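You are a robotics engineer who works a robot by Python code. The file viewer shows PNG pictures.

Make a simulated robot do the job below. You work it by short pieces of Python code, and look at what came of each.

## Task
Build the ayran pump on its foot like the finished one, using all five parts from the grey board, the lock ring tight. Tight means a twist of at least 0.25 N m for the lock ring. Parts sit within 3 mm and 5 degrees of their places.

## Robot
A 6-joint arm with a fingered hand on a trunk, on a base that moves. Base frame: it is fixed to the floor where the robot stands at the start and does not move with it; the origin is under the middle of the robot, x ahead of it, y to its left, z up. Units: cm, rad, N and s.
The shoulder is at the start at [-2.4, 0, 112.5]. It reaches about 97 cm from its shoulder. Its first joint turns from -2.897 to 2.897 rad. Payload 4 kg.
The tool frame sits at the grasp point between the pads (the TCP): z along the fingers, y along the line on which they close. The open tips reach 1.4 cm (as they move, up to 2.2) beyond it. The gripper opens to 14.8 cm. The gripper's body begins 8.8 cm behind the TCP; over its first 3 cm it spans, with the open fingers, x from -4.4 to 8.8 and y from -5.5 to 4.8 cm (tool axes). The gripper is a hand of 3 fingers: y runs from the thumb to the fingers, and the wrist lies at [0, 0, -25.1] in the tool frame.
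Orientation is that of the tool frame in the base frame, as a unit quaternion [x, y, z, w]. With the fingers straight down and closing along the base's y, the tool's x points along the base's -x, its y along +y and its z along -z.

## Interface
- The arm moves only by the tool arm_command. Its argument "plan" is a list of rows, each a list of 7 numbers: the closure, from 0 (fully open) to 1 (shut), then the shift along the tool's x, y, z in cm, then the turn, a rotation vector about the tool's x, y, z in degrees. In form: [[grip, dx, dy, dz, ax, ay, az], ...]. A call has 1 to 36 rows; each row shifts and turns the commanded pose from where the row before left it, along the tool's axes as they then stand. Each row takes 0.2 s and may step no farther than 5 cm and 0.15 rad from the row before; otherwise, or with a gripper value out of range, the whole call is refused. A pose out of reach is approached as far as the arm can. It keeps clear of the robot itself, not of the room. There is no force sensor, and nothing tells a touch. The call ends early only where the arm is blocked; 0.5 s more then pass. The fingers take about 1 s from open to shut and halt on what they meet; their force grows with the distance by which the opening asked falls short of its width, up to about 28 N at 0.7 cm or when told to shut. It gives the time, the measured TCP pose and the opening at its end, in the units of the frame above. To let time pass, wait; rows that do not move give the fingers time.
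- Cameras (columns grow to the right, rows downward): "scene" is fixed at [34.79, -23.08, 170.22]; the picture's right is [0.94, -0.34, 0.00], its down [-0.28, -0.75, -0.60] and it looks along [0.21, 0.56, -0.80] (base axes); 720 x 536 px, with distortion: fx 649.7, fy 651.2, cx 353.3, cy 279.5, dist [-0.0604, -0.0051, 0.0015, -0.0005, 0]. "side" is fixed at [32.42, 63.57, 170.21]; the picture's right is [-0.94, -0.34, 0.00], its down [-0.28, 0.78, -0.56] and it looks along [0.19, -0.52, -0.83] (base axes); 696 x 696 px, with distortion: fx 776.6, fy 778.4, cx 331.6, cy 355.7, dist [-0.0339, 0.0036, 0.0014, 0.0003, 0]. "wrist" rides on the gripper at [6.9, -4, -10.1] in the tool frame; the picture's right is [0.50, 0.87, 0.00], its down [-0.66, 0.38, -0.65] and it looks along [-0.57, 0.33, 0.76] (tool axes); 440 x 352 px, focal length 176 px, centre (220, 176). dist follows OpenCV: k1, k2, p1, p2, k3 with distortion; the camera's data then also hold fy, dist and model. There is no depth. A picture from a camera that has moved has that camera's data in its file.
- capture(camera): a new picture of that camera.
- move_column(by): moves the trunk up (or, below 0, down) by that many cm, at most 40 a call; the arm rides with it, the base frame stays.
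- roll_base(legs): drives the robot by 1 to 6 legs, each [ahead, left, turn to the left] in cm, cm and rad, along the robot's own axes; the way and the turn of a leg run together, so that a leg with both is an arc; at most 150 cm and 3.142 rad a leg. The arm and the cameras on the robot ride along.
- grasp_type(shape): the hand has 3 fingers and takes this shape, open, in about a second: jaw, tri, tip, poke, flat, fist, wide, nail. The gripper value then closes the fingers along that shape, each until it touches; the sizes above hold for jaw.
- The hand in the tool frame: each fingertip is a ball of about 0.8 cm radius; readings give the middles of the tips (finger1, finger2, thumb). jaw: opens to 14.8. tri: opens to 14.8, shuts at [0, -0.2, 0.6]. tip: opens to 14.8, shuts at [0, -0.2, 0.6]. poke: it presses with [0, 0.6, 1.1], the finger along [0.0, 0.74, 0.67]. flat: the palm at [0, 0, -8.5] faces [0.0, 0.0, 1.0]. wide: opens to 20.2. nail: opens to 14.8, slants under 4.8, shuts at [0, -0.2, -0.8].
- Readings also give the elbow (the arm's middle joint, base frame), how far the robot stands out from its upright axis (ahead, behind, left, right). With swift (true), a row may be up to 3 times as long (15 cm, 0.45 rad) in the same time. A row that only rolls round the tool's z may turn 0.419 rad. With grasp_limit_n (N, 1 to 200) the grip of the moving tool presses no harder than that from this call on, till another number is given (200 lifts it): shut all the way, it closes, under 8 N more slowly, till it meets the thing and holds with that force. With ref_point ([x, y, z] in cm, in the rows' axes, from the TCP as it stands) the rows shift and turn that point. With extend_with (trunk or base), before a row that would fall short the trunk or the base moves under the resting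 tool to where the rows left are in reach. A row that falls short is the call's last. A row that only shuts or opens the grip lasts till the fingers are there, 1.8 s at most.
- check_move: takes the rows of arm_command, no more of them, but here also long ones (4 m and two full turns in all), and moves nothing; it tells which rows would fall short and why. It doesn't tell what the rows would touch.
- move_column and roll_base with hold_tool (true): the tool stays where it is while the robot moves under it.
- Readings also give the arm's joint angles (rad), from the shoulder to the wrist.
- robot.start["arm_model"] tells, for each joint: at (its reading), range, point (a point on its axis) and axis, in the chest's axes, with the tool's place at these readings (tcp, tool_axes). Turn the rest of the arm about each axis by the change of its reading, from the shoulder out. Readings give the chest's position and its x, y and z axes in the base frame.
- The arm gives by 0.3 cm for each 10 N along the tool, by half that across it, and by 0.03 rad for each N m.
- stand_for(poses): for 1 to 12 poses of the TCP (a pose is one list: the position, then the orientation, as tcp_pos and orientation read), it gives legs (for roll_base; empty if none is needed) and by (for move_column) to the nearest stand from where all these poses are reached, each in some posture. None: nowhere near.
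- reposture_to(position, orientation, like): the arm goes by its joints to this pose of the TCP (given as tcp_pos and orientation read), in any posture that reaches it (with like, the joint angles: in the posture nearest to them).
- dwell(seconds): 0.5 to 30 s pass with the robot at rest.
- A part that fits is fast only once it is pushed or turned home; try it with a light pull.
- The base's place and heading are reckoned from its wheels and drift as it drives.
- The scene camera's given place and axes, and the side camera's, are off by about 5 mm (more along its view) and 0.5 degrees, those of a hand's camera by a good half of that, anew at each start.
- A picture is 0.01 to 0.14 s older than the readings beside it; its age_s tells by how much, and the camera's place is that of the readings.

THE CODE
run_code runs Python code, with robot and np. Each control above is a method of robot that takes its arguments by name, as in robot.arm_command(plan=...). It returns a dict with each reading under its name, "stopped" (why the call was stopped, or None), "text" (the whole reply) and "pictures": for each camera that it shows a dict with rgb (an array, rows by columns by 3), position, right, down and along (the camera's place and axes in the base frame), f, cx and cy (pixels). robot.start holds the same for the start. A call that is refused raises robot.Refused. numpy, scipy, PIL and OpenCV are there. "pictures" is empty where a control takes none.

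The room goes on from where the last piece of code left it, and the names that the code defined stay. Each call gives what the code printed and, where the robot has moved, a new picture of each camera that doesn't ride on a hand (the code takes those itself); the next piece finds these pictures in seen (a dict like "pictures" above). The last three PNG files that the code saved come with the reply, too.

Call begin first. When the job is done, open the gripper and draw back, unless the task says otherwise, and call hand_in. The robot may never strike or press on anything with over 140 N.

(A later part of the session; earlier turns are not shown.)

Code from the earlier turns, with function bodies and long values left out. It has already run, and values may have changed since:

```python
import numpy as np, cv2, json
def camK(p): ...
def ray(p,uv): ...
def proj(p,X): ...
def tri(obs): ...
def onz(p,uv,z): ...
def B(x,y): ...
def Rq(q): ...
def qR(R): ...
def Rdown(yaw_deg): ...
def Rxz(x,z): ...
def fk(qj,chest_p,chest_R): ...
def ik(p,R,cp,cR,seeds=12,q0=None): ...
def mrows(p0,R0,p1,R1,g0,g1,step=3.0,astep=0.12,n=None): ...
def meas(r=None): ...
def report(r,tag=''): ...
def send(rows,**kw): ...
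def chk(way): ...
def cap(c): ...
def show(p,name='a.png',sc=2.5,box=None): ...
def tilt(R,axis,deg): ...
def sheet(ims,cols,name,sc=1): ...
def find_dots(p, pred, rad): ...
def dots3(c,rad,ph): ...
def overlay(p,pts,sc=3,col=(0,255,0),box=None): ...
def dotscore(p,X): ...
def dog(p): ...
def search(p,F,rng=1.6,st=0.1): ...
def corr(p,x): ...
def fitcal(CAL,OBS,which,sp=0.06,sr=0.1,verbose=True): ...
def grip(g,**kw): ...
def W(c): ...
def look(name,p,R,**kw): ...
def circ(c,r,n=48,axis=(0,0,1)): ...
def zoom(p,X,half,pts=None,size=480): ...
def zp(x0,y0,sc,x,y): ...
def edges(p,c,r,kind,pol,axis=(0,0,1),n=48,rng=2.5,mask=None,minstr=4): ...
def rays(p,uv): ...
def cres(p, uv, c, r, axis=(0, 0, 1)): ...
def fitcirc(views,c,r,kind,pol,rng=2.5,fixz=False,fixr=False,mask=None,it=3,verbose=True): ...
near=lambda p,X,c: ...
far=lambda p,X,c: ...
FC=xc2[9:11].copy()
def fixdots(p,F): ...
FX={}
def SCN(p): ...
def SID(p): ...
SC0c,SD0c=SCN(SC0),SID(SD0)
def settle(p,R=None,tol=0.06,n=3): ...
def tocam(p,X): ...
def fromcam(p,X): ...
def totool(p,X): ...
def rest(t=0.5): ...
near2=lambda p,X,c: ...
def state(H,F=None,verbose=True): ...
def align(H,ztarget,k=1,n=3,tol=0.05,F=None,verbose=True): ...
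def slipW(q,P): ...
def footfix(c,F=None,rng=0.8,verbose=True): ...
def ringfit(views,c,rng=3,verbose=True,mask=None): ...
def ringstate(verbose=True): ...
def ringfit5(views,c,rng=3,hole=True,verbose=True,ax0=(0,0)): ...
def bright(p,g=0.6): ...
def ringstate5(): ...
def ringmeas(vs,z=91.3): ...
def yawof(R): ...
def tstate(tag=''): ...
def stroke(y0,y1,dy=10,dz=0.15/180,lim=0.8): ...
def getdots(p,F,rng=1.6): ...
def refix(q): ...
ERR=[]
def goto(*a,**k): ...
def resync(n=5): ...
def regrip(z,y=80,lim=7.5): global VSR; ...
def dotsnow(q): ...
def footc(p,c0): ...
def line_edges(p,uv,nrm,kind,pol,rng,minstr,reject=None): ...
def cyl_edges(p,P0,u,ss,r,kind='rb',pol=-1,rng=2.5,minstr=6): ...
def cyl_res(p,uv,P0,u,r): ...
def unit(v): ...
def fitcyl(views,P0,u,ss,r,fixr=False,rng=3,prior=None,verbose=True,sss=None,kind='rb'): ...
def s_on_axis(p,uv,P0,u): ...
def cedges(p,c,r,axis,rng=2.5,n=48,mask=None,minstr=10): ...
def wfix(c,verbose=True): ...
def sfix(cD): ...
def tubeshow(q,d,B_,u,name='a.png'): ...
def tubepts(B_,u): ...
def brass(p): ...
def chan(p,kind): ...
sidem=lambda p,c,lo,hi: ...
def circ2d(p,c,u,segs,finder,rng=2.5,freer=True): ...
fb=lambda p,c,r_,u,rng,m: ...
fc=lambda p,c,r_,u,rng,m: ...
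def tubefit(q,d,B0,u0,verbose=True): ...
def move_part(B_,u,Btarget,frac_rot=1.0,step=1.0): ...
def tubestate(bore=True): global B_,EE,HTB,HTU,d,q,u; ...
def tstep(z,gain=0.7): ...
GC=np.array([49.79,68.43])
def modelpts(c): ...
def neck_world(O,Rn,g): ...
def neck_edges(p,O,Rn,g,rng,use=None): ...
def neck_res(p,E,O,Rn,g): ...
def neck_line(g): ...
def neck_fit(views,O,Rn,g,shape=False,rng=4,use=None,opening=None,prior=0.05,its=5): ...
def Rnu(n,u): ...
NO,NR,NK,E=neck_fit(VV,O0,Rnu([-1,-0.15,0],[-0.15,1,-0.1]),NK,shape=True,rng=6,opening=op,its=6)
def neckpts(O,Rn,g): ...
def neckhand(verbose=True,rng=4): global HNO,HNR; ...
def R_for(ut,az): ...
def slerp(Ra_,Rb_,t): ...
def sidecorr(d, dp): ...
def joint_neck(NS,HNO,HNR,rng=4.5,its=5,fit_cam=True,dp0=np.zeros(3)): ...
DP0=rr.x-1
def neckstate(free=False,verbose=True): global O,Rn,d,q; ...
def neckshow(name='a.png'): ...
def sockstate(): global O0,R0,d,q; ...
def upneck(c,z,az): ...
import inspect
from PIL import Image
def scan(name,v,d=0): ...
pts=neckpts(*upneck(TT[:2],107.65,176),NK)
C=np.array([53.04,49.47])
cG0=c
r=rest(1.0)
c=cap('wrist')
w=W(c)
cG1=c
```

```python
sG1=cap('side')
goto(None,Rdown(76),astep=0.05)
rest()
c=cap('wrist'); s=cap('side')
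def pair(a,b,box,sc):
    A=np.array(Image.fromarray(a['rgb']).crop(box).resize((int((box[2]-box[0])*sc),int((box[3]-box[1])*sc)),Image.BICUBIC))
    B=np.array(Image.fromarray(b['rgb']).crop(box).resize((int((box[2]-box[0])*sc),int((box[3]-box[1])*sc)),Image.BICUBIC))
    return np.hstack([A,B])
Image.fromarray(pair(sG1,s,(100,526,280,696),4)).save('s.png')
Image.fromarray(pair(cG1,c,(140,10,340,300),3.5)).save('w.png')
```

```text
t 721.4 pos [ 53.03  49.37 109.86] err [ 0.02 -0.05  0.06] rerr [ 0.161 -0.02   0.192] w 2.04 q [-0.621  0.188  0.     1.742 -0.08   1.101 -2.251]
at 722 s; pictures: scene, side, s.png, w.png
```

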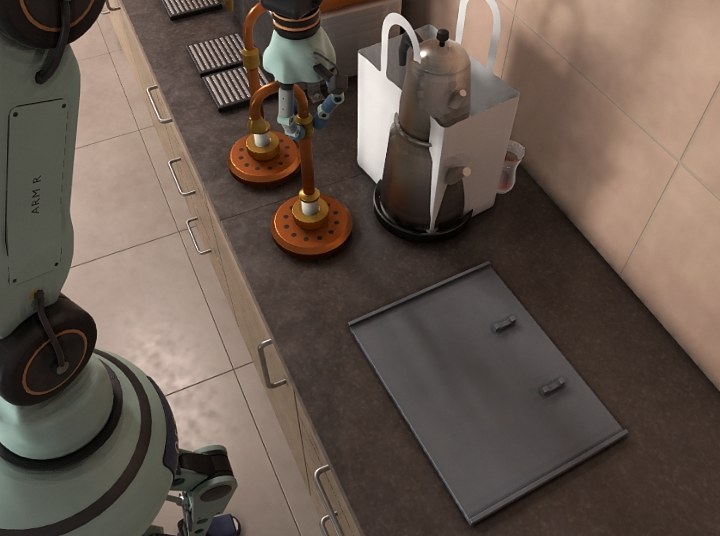

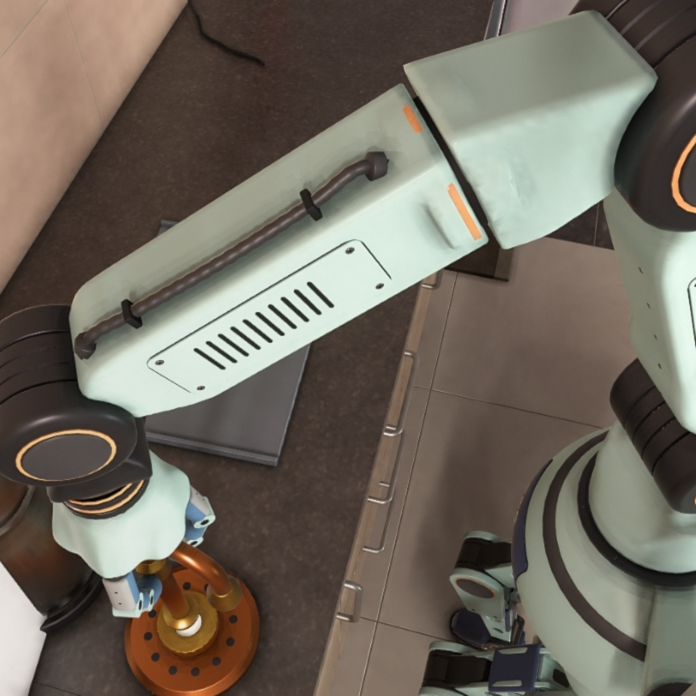

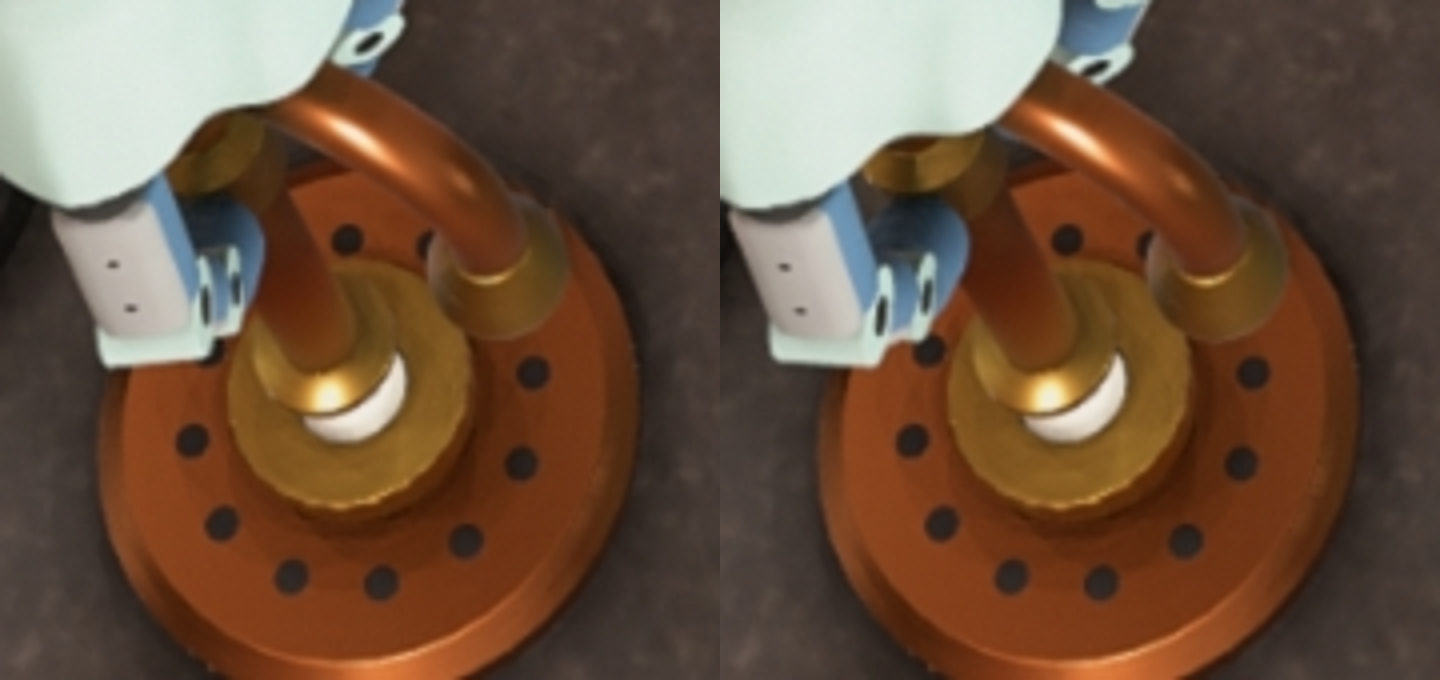

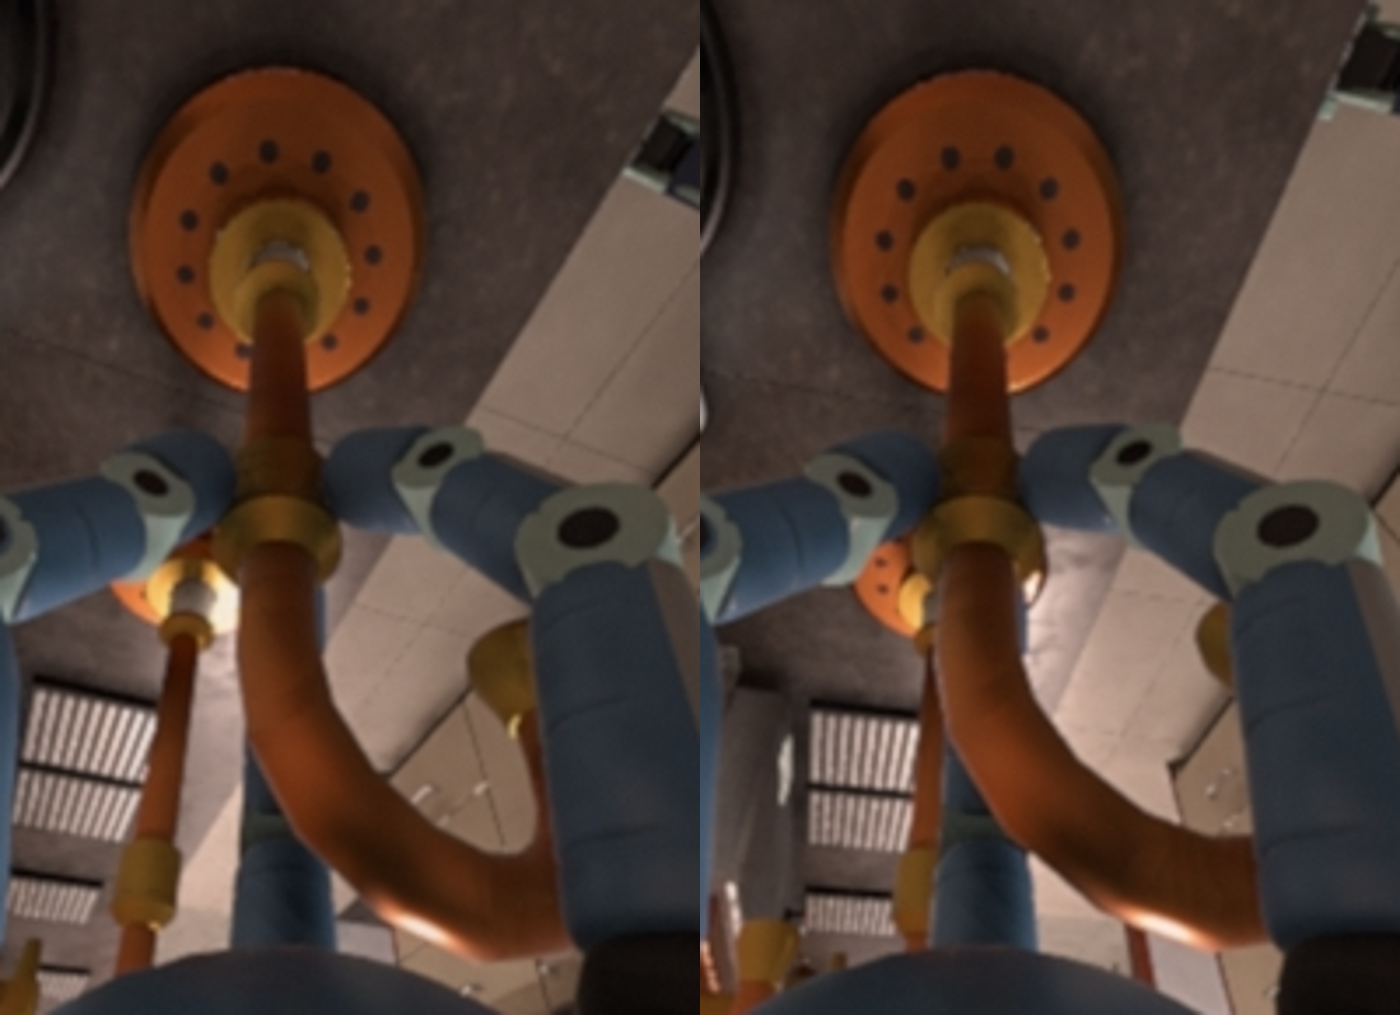

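```python
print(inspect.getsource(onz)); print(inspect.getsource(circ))
def unwarp(v,cxy,z,half=8,n=480):
    xs=np.linspace(-half,half,n);X,Y=np.meshgrid(xs,-xs)
    P=np.stack([X+cxy[0],Y+cxy[1],np.full_like(X,z)],-1).reshape(-1,3)
    uv=proj(v,P).reshape(n,n,2).astype(np.float32)
    return cv2.remap(v['rgb'],uv[...,0],uv[...,1],cv2.INTER_CUBIC)
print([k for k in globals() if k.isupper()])
```

```text
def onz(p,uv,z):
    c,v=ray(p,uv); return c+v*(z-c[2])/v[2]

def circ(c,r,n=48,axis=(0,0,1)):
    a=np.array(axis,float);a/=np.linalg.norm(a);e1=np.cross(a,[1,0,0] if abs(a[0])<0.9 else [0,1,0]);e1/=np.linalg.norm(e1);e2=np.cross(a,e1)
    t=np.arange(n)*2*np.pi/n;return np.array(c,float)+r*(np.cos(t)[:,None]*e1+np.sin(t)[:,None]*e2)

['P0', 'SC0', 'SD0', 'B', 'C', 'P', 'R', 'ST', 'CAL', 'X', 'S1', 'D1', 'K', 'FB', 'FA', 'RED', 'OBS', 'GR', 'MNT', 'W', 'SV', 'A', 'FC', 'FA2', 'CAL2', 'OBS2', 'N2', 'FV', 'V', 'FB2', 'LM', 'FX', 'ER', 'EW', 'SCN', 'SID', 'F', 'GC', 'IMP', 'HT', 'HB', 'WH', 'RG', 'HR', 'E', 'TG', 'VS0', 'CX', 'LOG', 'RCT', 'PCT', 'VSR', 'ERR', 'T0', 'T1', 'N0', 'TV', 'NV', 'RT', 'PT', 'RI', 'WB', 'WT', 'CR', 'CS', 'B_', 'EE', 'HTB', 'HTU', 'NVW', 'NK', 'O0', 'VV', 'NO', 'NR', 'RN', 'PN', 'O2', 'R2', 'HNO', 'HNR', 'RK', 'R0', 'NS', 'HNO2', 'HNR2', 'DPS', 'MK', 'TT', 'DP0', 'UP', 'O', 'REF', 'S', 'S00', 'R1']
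at 722 s; pictures: none, as the robot has not moved
```

```python
print(FC,GC,FX if np.size(FX)<10 else '')
sc_=SCN(cap('scene'))
def phase(v,cxy):
    best=None
    ang=np.radians(np.arange(0,360,1.0))
    for z in np.arange(87,90.01,0.1):
        for rr in np.arange(3.4,5.2,0.1):
            P=np.c_[cxy[0]+rr*np.cos(ang),cxy[1]+rr*np.sin(ang),np.full(360,z)]
            uv=proj(v,P).astype(np.float32)
            I=cv2.remap(v['rgb'][...,0].astype(np.float32),uv[None,:,0],uv[None,:,1],cv2.INTER_LINEAR)[0]
            h=np.sum((I-I.mean())*np.exp(-12j*ang))
            if best is None or abs(h)>best[0]: best=(abs(h),z,rr,(np.degrees(np.angle(-np.conj(h)))/12)%30)
    return np.round(best,2)
for nm,v in (('wristG0',W(cG0)),('wristG1',W(cG1)),('scene',sc_),('scene0',SC0c)):
    print(nm,'mine',phase(v,FC),'finished',phase(v,GC))
print('scene0 start foot',phase(SC0c,(52.8,40.6)))
ims=[unwarp(W(cG0),FC,88.3),unwarp(sc_,FC,88.3),unwarp(sc_,GC,88.3),unwarp(SC0c,(52.8,40.6),88.3)]
sheet(ims,2,'feet.png')
```

```text
[53.049 49.471] [49.79 68.43] {'scene': array([ 0.049,  0.16 ,  0.05 , -0.008,  0.005,  0.006]), 'side': array([ 0.368,  0.073, -0.265,  0.006,  0.006,  0.002])}
wristG0 mine [5023.69   89.      4.3     1.91] finished [2981.54   88.8     4.6    28.83]
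wristG1 mine [5157.19   88.1     4.5     1.96] finished [1291.57   89.7     3.4    24.9 ]
scene mine [5236.84   88.4     4.5     1.29] finished [3687.56   88.4     4.4    28.14]
scene0 mine [1860.89   87.3     4.7    29.62] finished [3671.68   88.4     4.4    28.13]
scene0 start foot [7367.73   88.5     4.4     5.24]
at 722 s; pictures: feet.png
```

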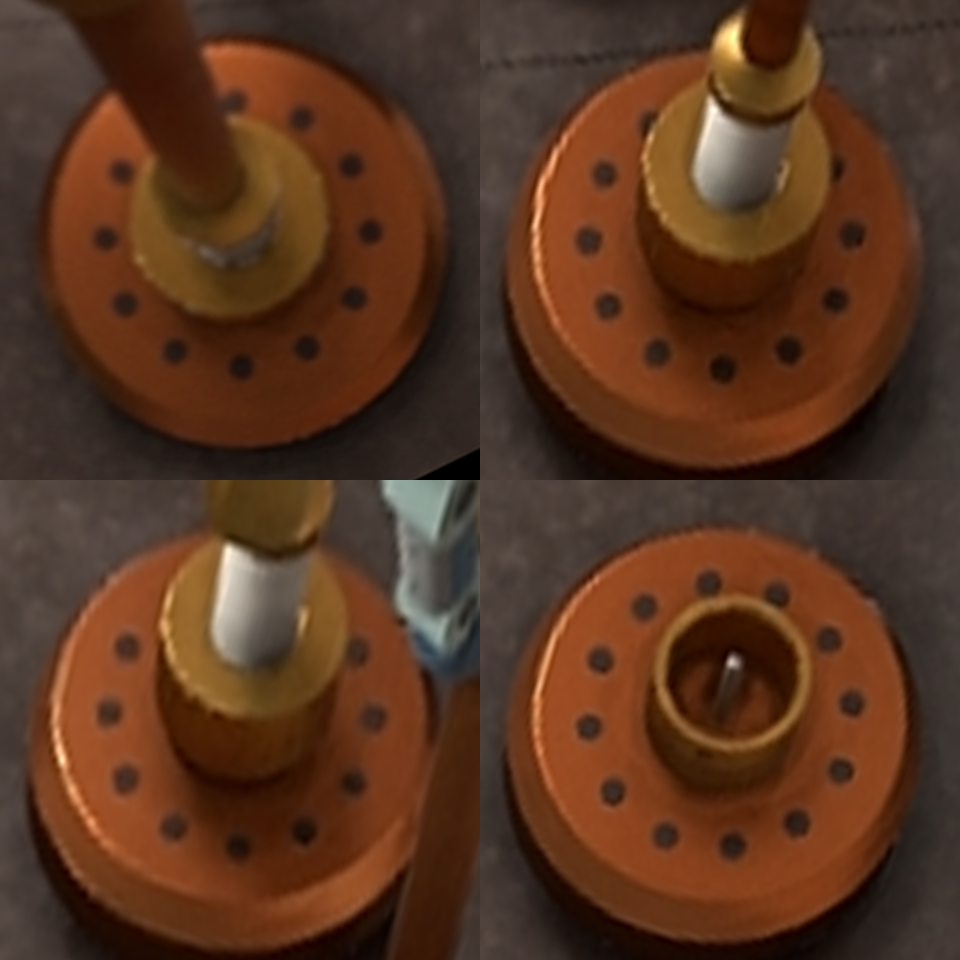

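```python
def shift(a,b,box):
    A=cv2.cvtColor(a['rgb'],cv2.COLOR_RGB2GRAY).astype(np.float32)[box[1]:box[3],box[0]:box[2]]
    B=cv2.cvtColor(b['rgb'],cv2.COLOR_RGB2GRAY).astype(np.float32)[box[1]:box[3],box[0]:box[2]]
    M=np.eye(2,3,dtype=np.float32)
    try:
        cc,M=cv2.findTransformECC(A,B,M,cv2.MOTION_TRANSLATION,(3,100,1e-5),None,3); return np.round(M[:,2],2),round(cc,3)
    except cv2.error: return None
s0=cap('side'); k0=cap('scene'); w0=cap('wrist')
r=grip(1.0,grasp_limit_n=20); r=rest(0.6); print(r['width'],r['tcp_pos'])
PUSH=[]
for z in (109.6,109.4,109.2,109.0):
    r=goto((53.01,49.42,z),None,step=0.2); r=rest(0.5)
    s=cap('side');k=cap('scene');w_=cap('wrist');PUSH.append((z,s,k,w_))
    print(z,r['tcp_pos'],'side nozzle',shift(s0,s,(200,565,248,615)),'scene collar',shift(k0,k,(296,182,324,206)),'wrist arch',shift(w0,w_,(225,235,295,285)))
Image.fromarray(pair(w0,w_,(140,10,340,300),3.5)).save('w.png')
```

```text
1.99 [53.12, 49.39, 109.9]
 t 723.5 pos [ 53.13  49.4  109.87] err [ 0.12 -0.02  0.27] rerr [0.251 0.051 0.353] w 1.99 q [-0.62   0.19   0.     1.744 -0.08   1.1   -2.253] 
109.6 [53.13, 49.4, 109.87] side nozzle (array([-0.59,  1.41], dtype=float32), 0.938) scene collar (array([-0.01, -0.  ], dtype=float32), 0.999) wrist arch (array([-0.21,  2.31], dtype=float32), 0.984)
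 t 724.3 pos [ 53.2   49.41 109.69] err [ 0.19 -0.01  0.29] rerr [0.251 0.051 0.353] w 2.01 q [-0.62   0.192  0.     1.744 -0.082  1.098 -2.251] 
109.4 [53.2, 49.41, 109.68] side nozzle (array([-0.71,  1.55], dtype=float32), 0.969) scene collar (array([-0.02, -0.  ], dtype=float32), 0.999) wrist arch (array([-0.03,  3.65], dtype=float32), 0.988)
 t 725.2 pos [ 53.2   49.41 109.64] err [ 0.19 -0.01  0.44] rerr [ 0.392 -0.13   0.353] w 2.04 q [-0.62   0.192  0.     1.745 -0.08   1.094 -2.251] 
109.2 [53.2, 49.41, 109.64] side nozzle (array([-0.74,  1.59], dtype=float32), 0.968) scene collar (array([-0.03,  0.01], dtype=float32), 0.999) wrist arch (array([0.07, 4.69], dtype=float32), 0.986)
 t 726.1 pos [ 53.09  49.37 109.63] err [ 0.08 -0.05  0.63] rerr [ 0.392 -0.13   0.353] w 2.06 q [-0.62   0.192  0.     1.745 -0.08   1.093 -2.251] 
109.0 [53.09, 49.37, 109.63] side nozzle (array([-0.71,  1.59], dtype=float32), 0.967) scene collar (array([-0.01, -0.  ], dtype=float32), 0.999) wrist arch (array([0.12, 5.51], dtype=float32), 0.962)
at 727 s; pictures: scene, side, w.png
```

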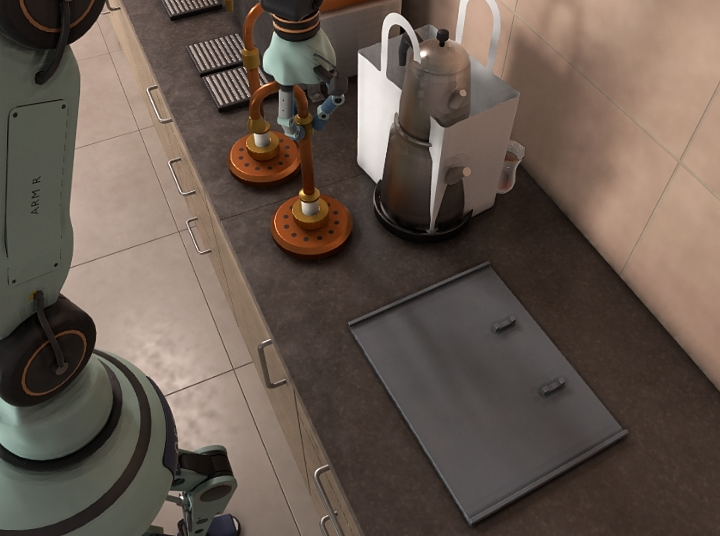

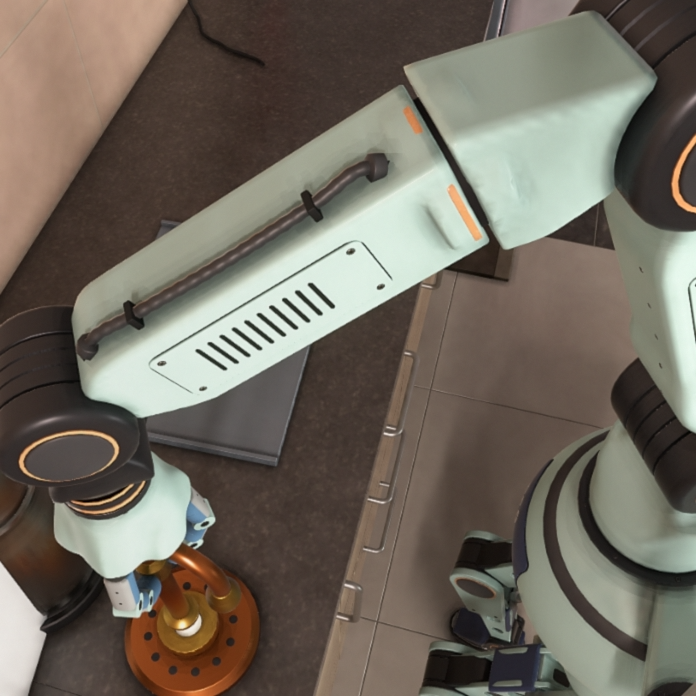

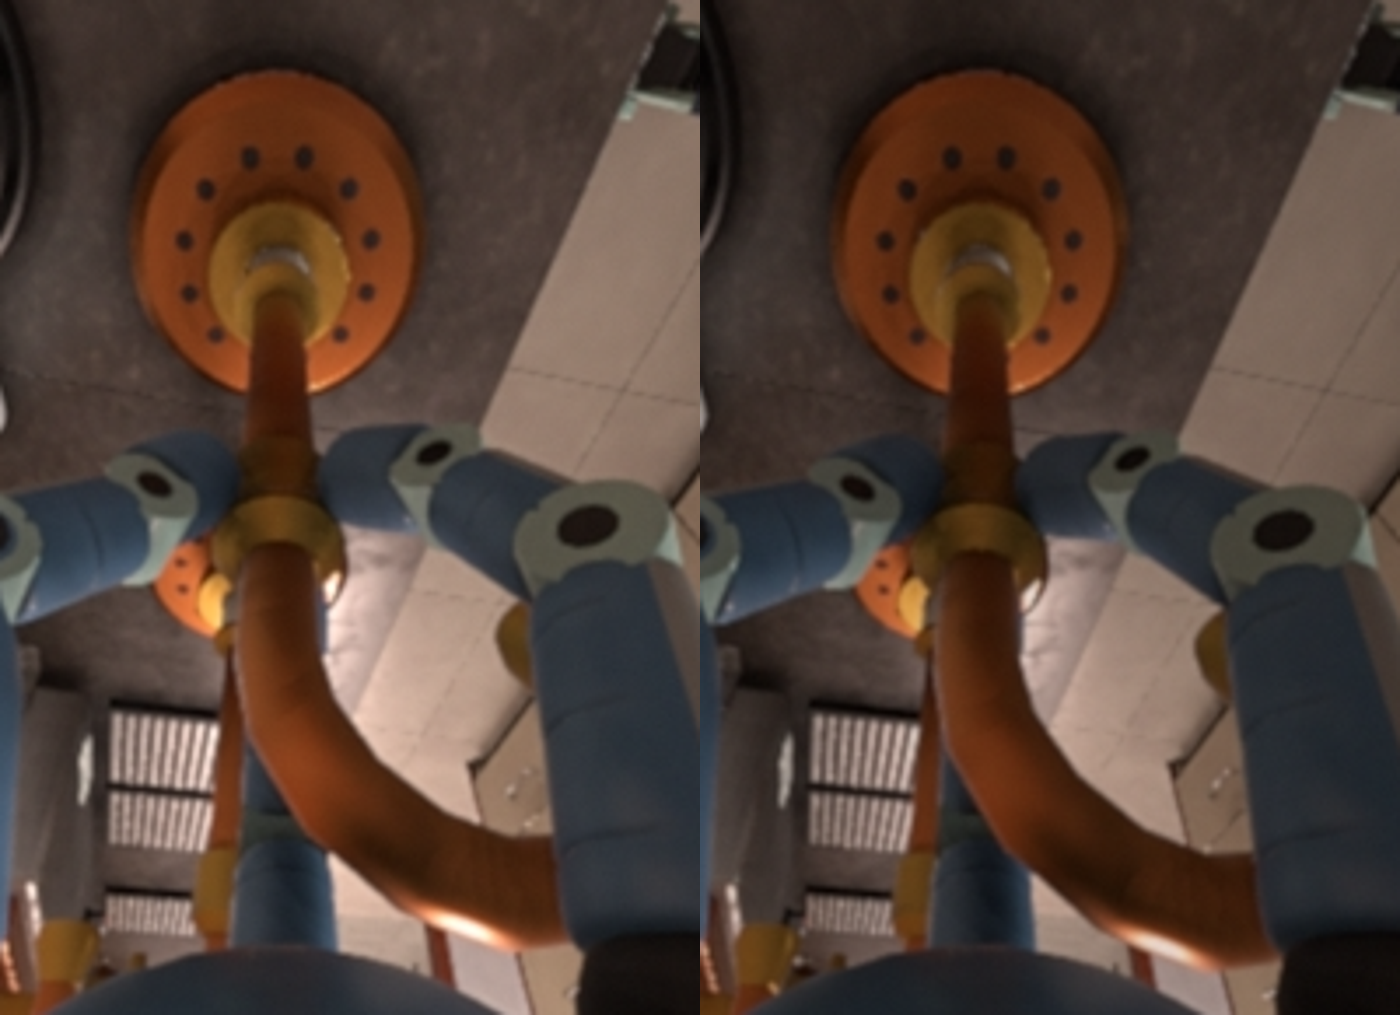

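```python
for z in (109.3,109.6,109.8,110.0,110.15):
    r=goto((53.01,49.42,z),None,step=0.2,quiet=True); r=rest(0.5)
    s=cap('side');k=cap('scene');w_=cap('wrist')
    print(z,r['tcp_pos'],'side nozzle',shift(s0,s,(200,565,248,615)),'scene collar',shift(k0,k,(296,182,324,206)),'scene arch',shift(k0,k,(248,84,274,122)),'wrist arch',shift(w0,w_,(225,235,295,285)))
for z in (109.8,109.4,109.0):
    r=goto((53.01,49.42,z),None,step=0.2,quiet=True); r=rest(0.5)
    s=cap('side');k=cap('scene');w_=cap('wrist')
    print(z,r['tcp_pos'],'side nozzle',shift(s0,s,(200,565,248,615)),'scene collar',shift(k0,k,(296,182,324,206)),'scene arch',shift(k0,k,(248,84,274,122)),'wrist arch',shift(w0,w_,(225,235,295,285)))
```

```text
109.3 [53.12, 49.37, 109.67] side nozzle (array([-0.96,  1.34], dtype=float32), 0.944) scene collar (array([ 0.01, -0.  ], dtype=float32), 1.0) scene arch (array([-0.19, -0.34], dtype=float32), 0.96) wrist arch (array([0.18, 4.51], dtype=float32), 0.987)
109.6 [52.96, 49.41, 109.78] side nozzle (array([-0.72,  1.51], dtype=float32), 0.971) scene collar (array([-0.02,  0.01], dtype=float32), 0.999) scene arch (array([-0.28, -0.33], dtype=float32), 0.956) wrist arch (array([0.02, 2.83], dtype=float32), 0.989)
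109.8 [52.97, 49.42, 109.82] side nozzle (array([-0.81,  1.55], dtype=float32), 0.968) scene collar (array([-0.01, -0.01], dtype=float32), 0.999) scene arch (array([-0.29, -0.38], dtype=float32), 0.949) wrist arch (array([-0.08,  1.79], dtype=float32), 0.993)
110.0 [53.11, 49.39, 109.82] side nozzle (array([-1.01,  1.6 ], dtype=float32), 0.963) scene collar (array([-0.02, -0.02], dtype=float32), 0.997) scene arch (array([-0.26, -0.45], dtype=float32), 0.929) wrist arch (array([-0.14,  1.17], dtype=float32), 0.994)
110.15 [53.02, 49.5, 110.29] side nozzle (array([-0.67,  0.83], dtype=float32), 0.979) scene collar (array([-0.03, -0.01], dtype=float32), 0.997) scene arch (array([-1.25, -1.78], dtype=float32), 0.89) wrist arch (array([0.23, 0.23], dtype=float32), 0.991)
109.8 [53.17, 49.39, 109.77] side nozzle (array([-0.52,  3.37], dtype=float32), 0.914) scene collar (array([-0.03, -0.02], dtype=float32), 0.997) scene arch (array([-0.57, -0.55], dtype=float32), 0.976) wrist arch (array([0.15, 0.44], dtype=float32), 0.984)
109.4 [53.11, 49.41, 109.7] side nozzle (array([-0.74,  2.21], dtype=float32), 0.952) scene collar (array([-0.03, -0.03], dtype=float32), 0.998) scene arch (array([-0.36, -0.29], dtype=float32), 0.946) wrist arch (array([0.29, 2.79], dtype=float32), 0.988)
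109.0 [53.1, 49.5, 109.69] side nozzle (array([-0.72,  2.41], dtype=float32), 0.914) scene collar (array([-0.03, -0.02], dtype=float32), 0.998) scene arch (array([-0.41, -0.34], dtype=float32), 0.935) wrist arch (array([0.53, 5.06], dtype=float32), 0.982)
at 736 s; pictures: scene, side
```

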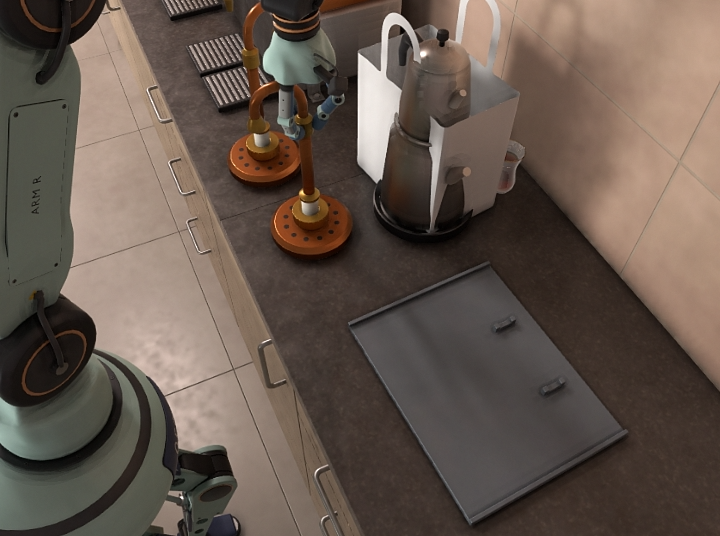

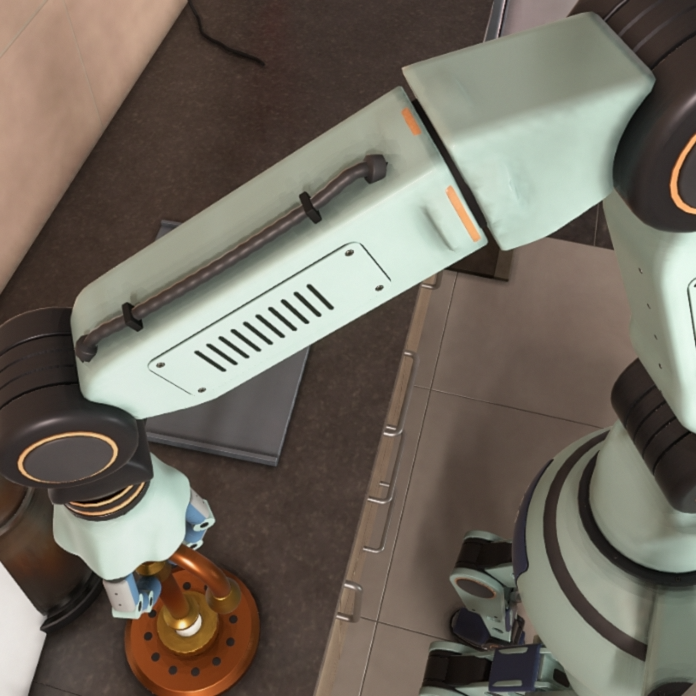

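```python
def log(z,r):
    s=cap('side');k=cap('scene');w_=cap('wrist')
    print(z,r['tcp_pos'],'side nozzle',shift(s0,s,(200,565,248,615))[0],'scene collar',shift(k0,k,(296,182,324,206))[0],'scene arch',shift(k0,k,(248,84,274,122))[0],'wrist arch',shift(w0,w_,(225,235,295,285))[0])
    return s,k,w_
for z in (109.4,109.8,109.9,110.0,110.1,110.2,110.35):
    r=goto((53.01,49.42,z),None,step=0.2,quiet=True); r=rest(0.5); s1,k1,w1=log(z,r)
r=grip(1.0,grasp_limit_n=8); r=rest(0.5); s1,k1,w1=log('8N',r)
goto(None,Rdown(68),astep=0.05); rest()
s2=cap('side');w2=cap('wrist')
print('wrist arch after 8 deg',shift(w1,w2,(225,235,295,285)))
Image.fromarray(pair(s1,s2,(100,526,280,696),4)).save('s.png')
Image.fromarray(pair(w1,w2,(140,10,340,300),3.5)).save('w.png')
```

```text
109.4 [53.1, 49.41, 109.64] side nozzle [-0.94  2.19] scene collar [0.02 0.01] scene arch [-0.28 -0.32] wrist arch [0.18 3.39]
109.8 [53.1, 49.37, 109.79] side nozzle [-0.58  2.73] scene collar [-0.03  0.  ] scene arch [-0.52 -0.48] wrist arch [0.04 1.29]
109.9 [53.02, 49.41, 109.83] side nozzle [-0.16  1.82] scene collar [0.   0.02] scene arch [-0.59 -0.42] wrist arch [0.07 0.89]
110.0 [53.14, 49.27, 109.96] side nozzle [-0.01  0.82] scene collar [0.02 0.02] scene arch [-0.6  -0.65] wrist arch [0.14 0.13]
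110.1 [53.13, 49.38, 110.11] side nozzle [-0.17  0.28] scene collar [ 0.02 -0.  ] scene arch [-0.94 -1.33] wrist arch [0.17 0.08]
110.2 [53.13, 49.29, 110.18] side nozzle [-0.07  0.39] scene collar [-0.01 -0.03] scene arch [-1.28 -1.76] wrist arch [0.19 0.12]
110.35 [53.12, 49.51, 110.42] side nozzle [-0.41 -0.16] scene collar [-0.01 -0.01] scene arch [-1.51 -2.35] wrist arch [0.21 0.14]
8N [53.12, 49.51, 110.42] side nozzle [-0.94  4.62] scene collar [-0.01 -0.02] scene arch [-2.59 -2.29] wrist arch [-0.05 -1.83]
 t 747.3 pos [ 53.12  49.52 110.42] err [0.11 0.1  0.07] rerr [ 0.159 -0.031  0.238] w 1.95 q [-0.625  0.185  0.     1.735 -0.086  1.114 -2.107] 
wrist arch after 8 deg (array([ 2.75, -1.54], dtype=float32), 0.895)
at 748 s; pictures: scene, side, s.png, w.png
```

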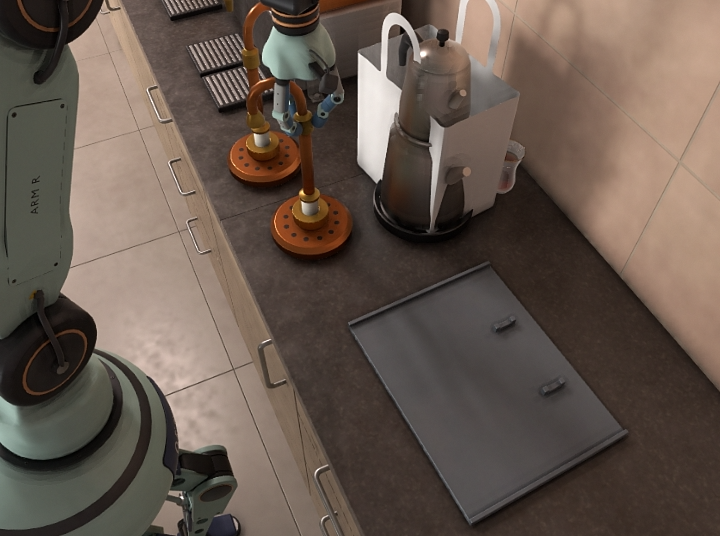

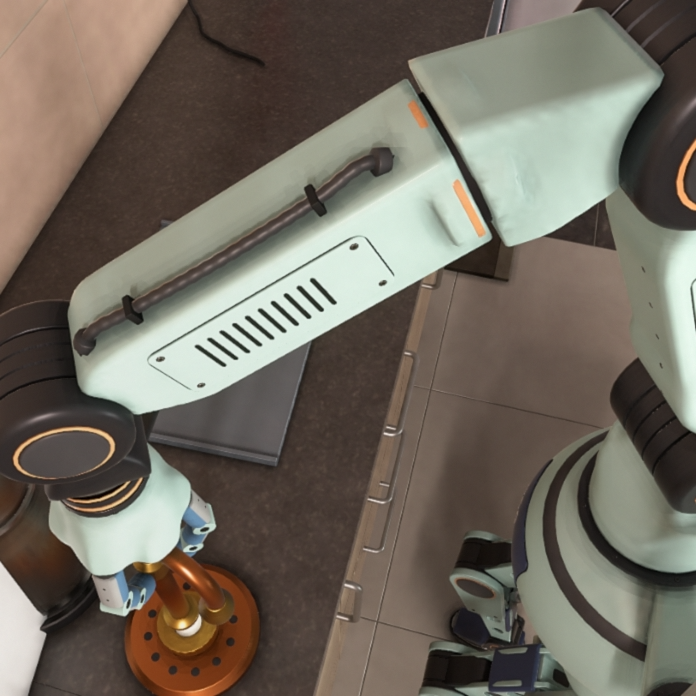

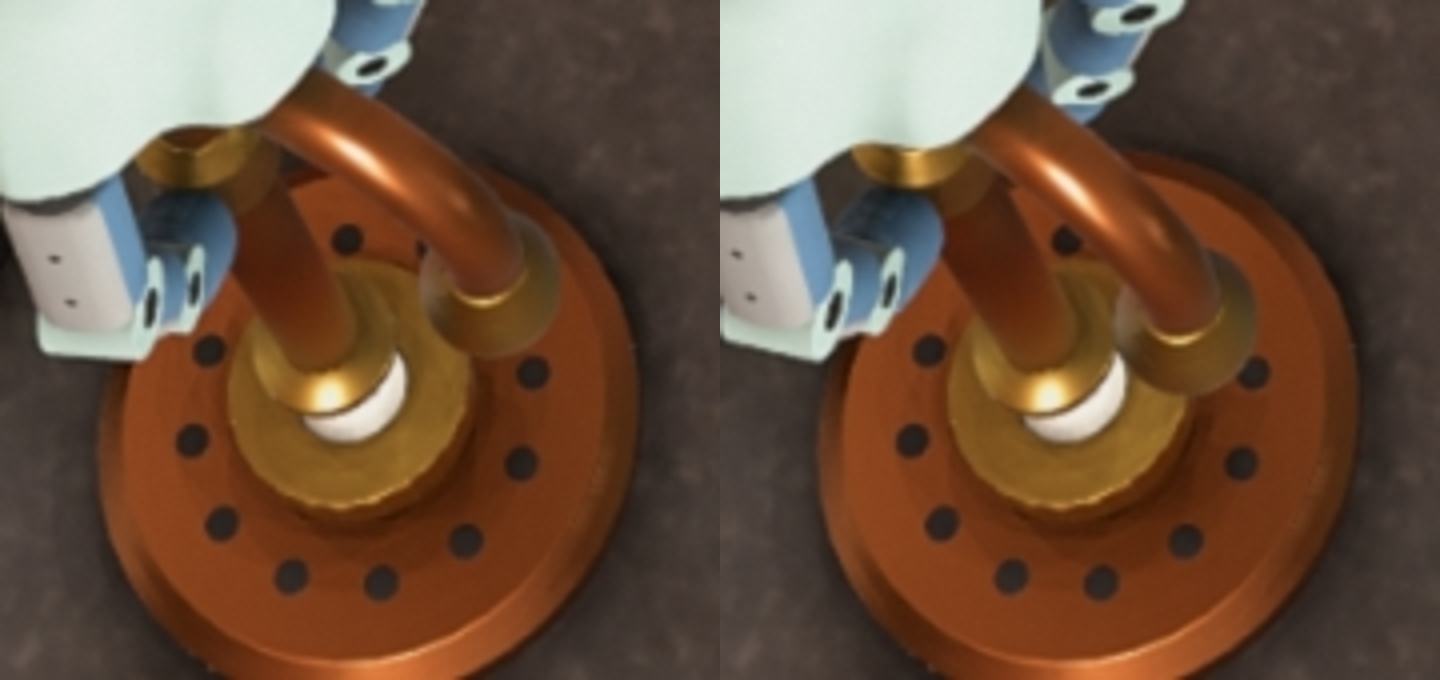

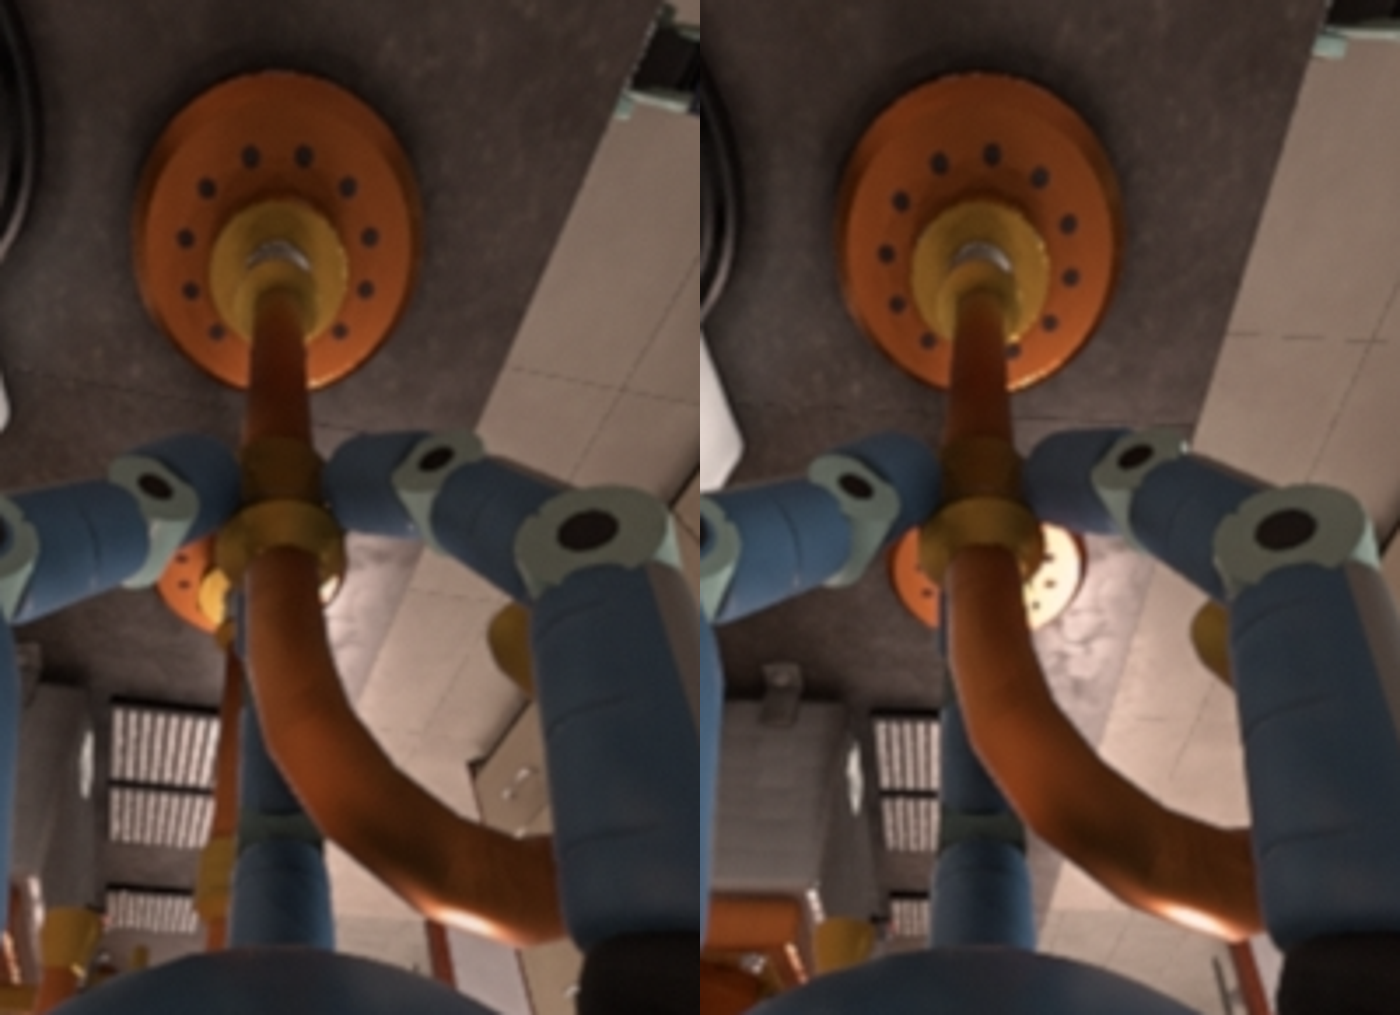

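```python
WS=[]
for yw in (30,-15,-55):
    goto(None,Rdown(yw),astep=0.1); rest()
    s=cap('side');k=cap('scene');w_=cap('wrist');WS.append(w_)
    print(yw,'scene collar',shift(k0,k,(296,182,324,206)),'foot',shift(k0,k,(270,215,356,260)))
sheet([x['rgb'] for x in [w2]+WS],2,'w.png',1.5)
```

```text
t 749.6 pos [ 53.01  49.55 110.42] err [0.   0.13 0.07] rerr [ 0.14  -0.081  0.018] w 1.97 q [-0.625  0.187  0.     1.731 -0.087  1.115 -1.438] 
30 scene collar (array([0.03, 0.03], dtype=float32), 0.999) foot (array([-0.01,  0.  ], dtype=float32), 1.0)
 t 752.2 pos [ 52.96  49.52 110.4 ] err [-0.05  0.1   0.05] rerr [ 0.129  0.099 -0.061] w 1.85 q [-0.623  0.185  0.     1.733 -0.082  1.117 -0.654] 
-15 scene collar (array([0.03, 0.02], dtype=float32), 1.0) foot (array([-0.01,  0.01], dtype=float32), 1.0)
 t 754.5 pos [ 53.01  49.54 110.43] err [0.   0.12 0.08] rerr [-0.106 -0.203  0.076] w 1.88 q [-0.627  0.187  0.     1.73  -0.087  1.117  0.047] 
-55 scene collar (array([0.05, 0.01], dtype=float32), 1.0) foot (array([0.01, 0.01], dtype=float32), 1.0)
at 755 s; pictures: scene, side, w.png
```

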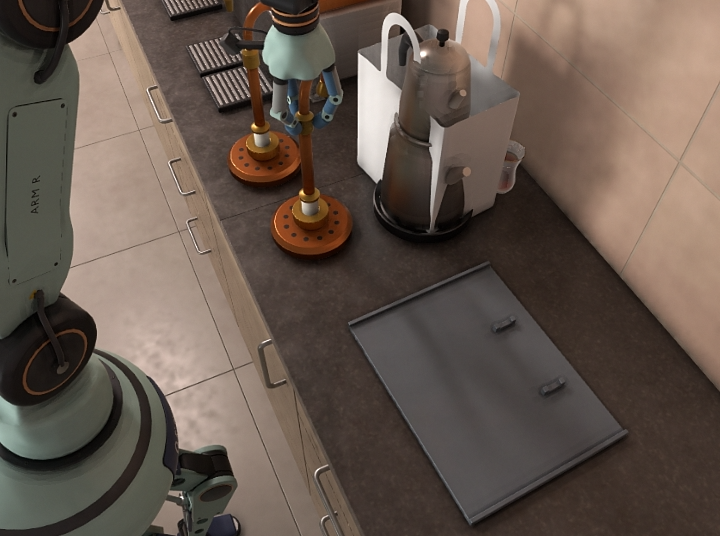

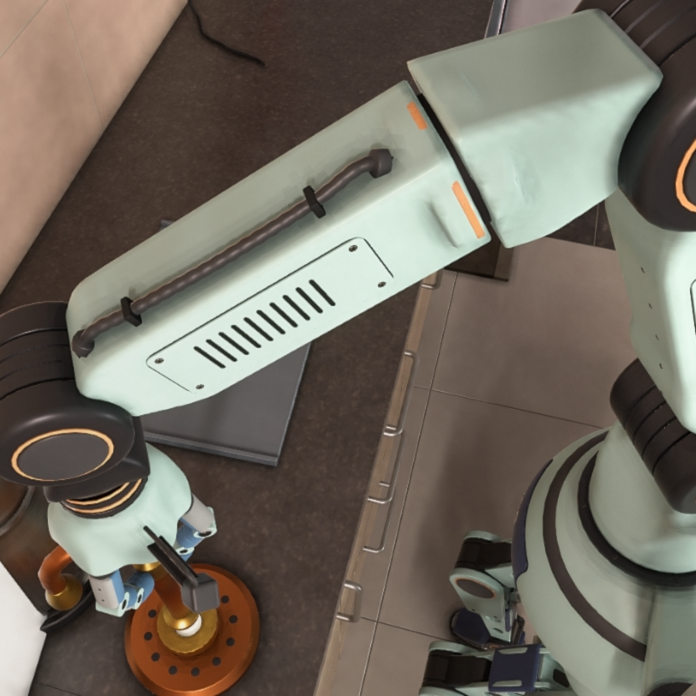

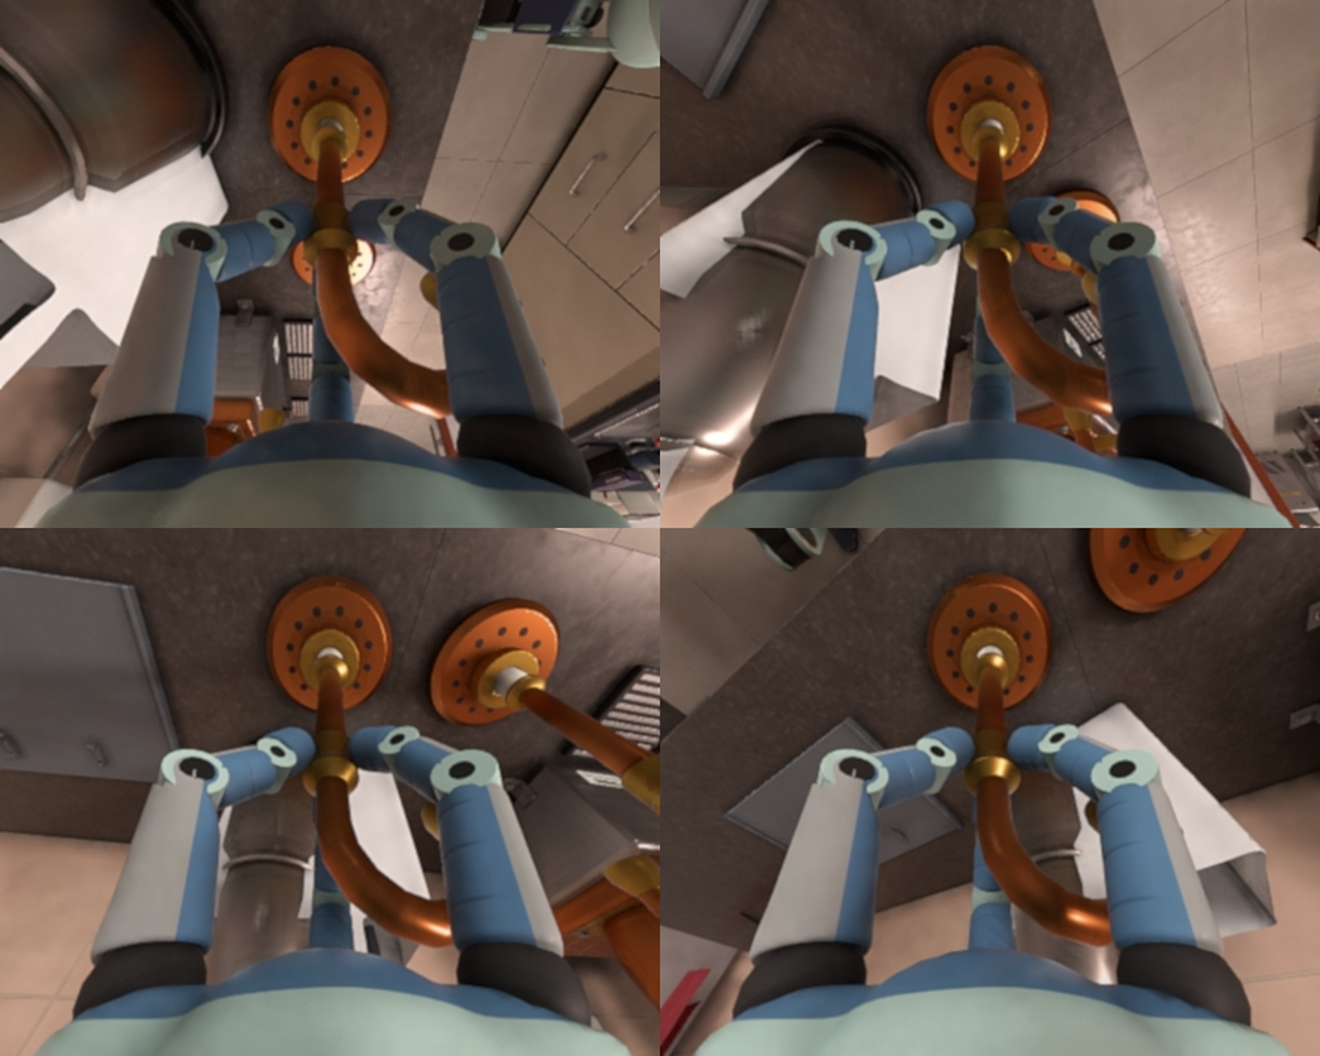

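```python
print(NK)
goto(None,Rdown(-68),astep=0.06); rest()
def SV_(): return sidecorr(sfix(SID(cap('side')))[0],DP0)
def nozpts(c,z,az):
    a=np.radians(az);n=np.r_[np.array(c)+6.82*np.array([np.cos(a),np.sin(a)])]
    return np.vstack([neckpts(*upneck(c,z,az),NK),circ((*n,z+1.95),1.35,24),circ((*n,z+3.85),0.75,16)])
def look(z,az,name='o.png'):
    sv=SV_();kv=SCN(cap('scene'));wv=W(cap('wrist'));P=nozpts(C,z,az)
    sheet([zoom(sv,(55.5,51,112),7,P,560),zoom(kv,(55.5,51,112),7,P,560),zoom(wv,(54.5,50.5,112.5),5,P,560)],3,name)
    return sv,kv,wv
v=look(108.1,30)
```

```text
{'L': np.float64(5.135728830339344), 'Ra': np.float64(3.4107315564000826), 'rp': np.float64(0.7075940140841905), 'rs': np.float64(1.3105718219451687)}
 t 756.2 pos [ 53.02  49.55 110.45] err [0.01 0.13 0.1 ] rerr [-0.095  0.064  0.016] w 1.93 q [-0.625  0.188  0.     1.726 -0.086  1.122  0.272]
at 757 s; pictures: scene, side, o.png
```

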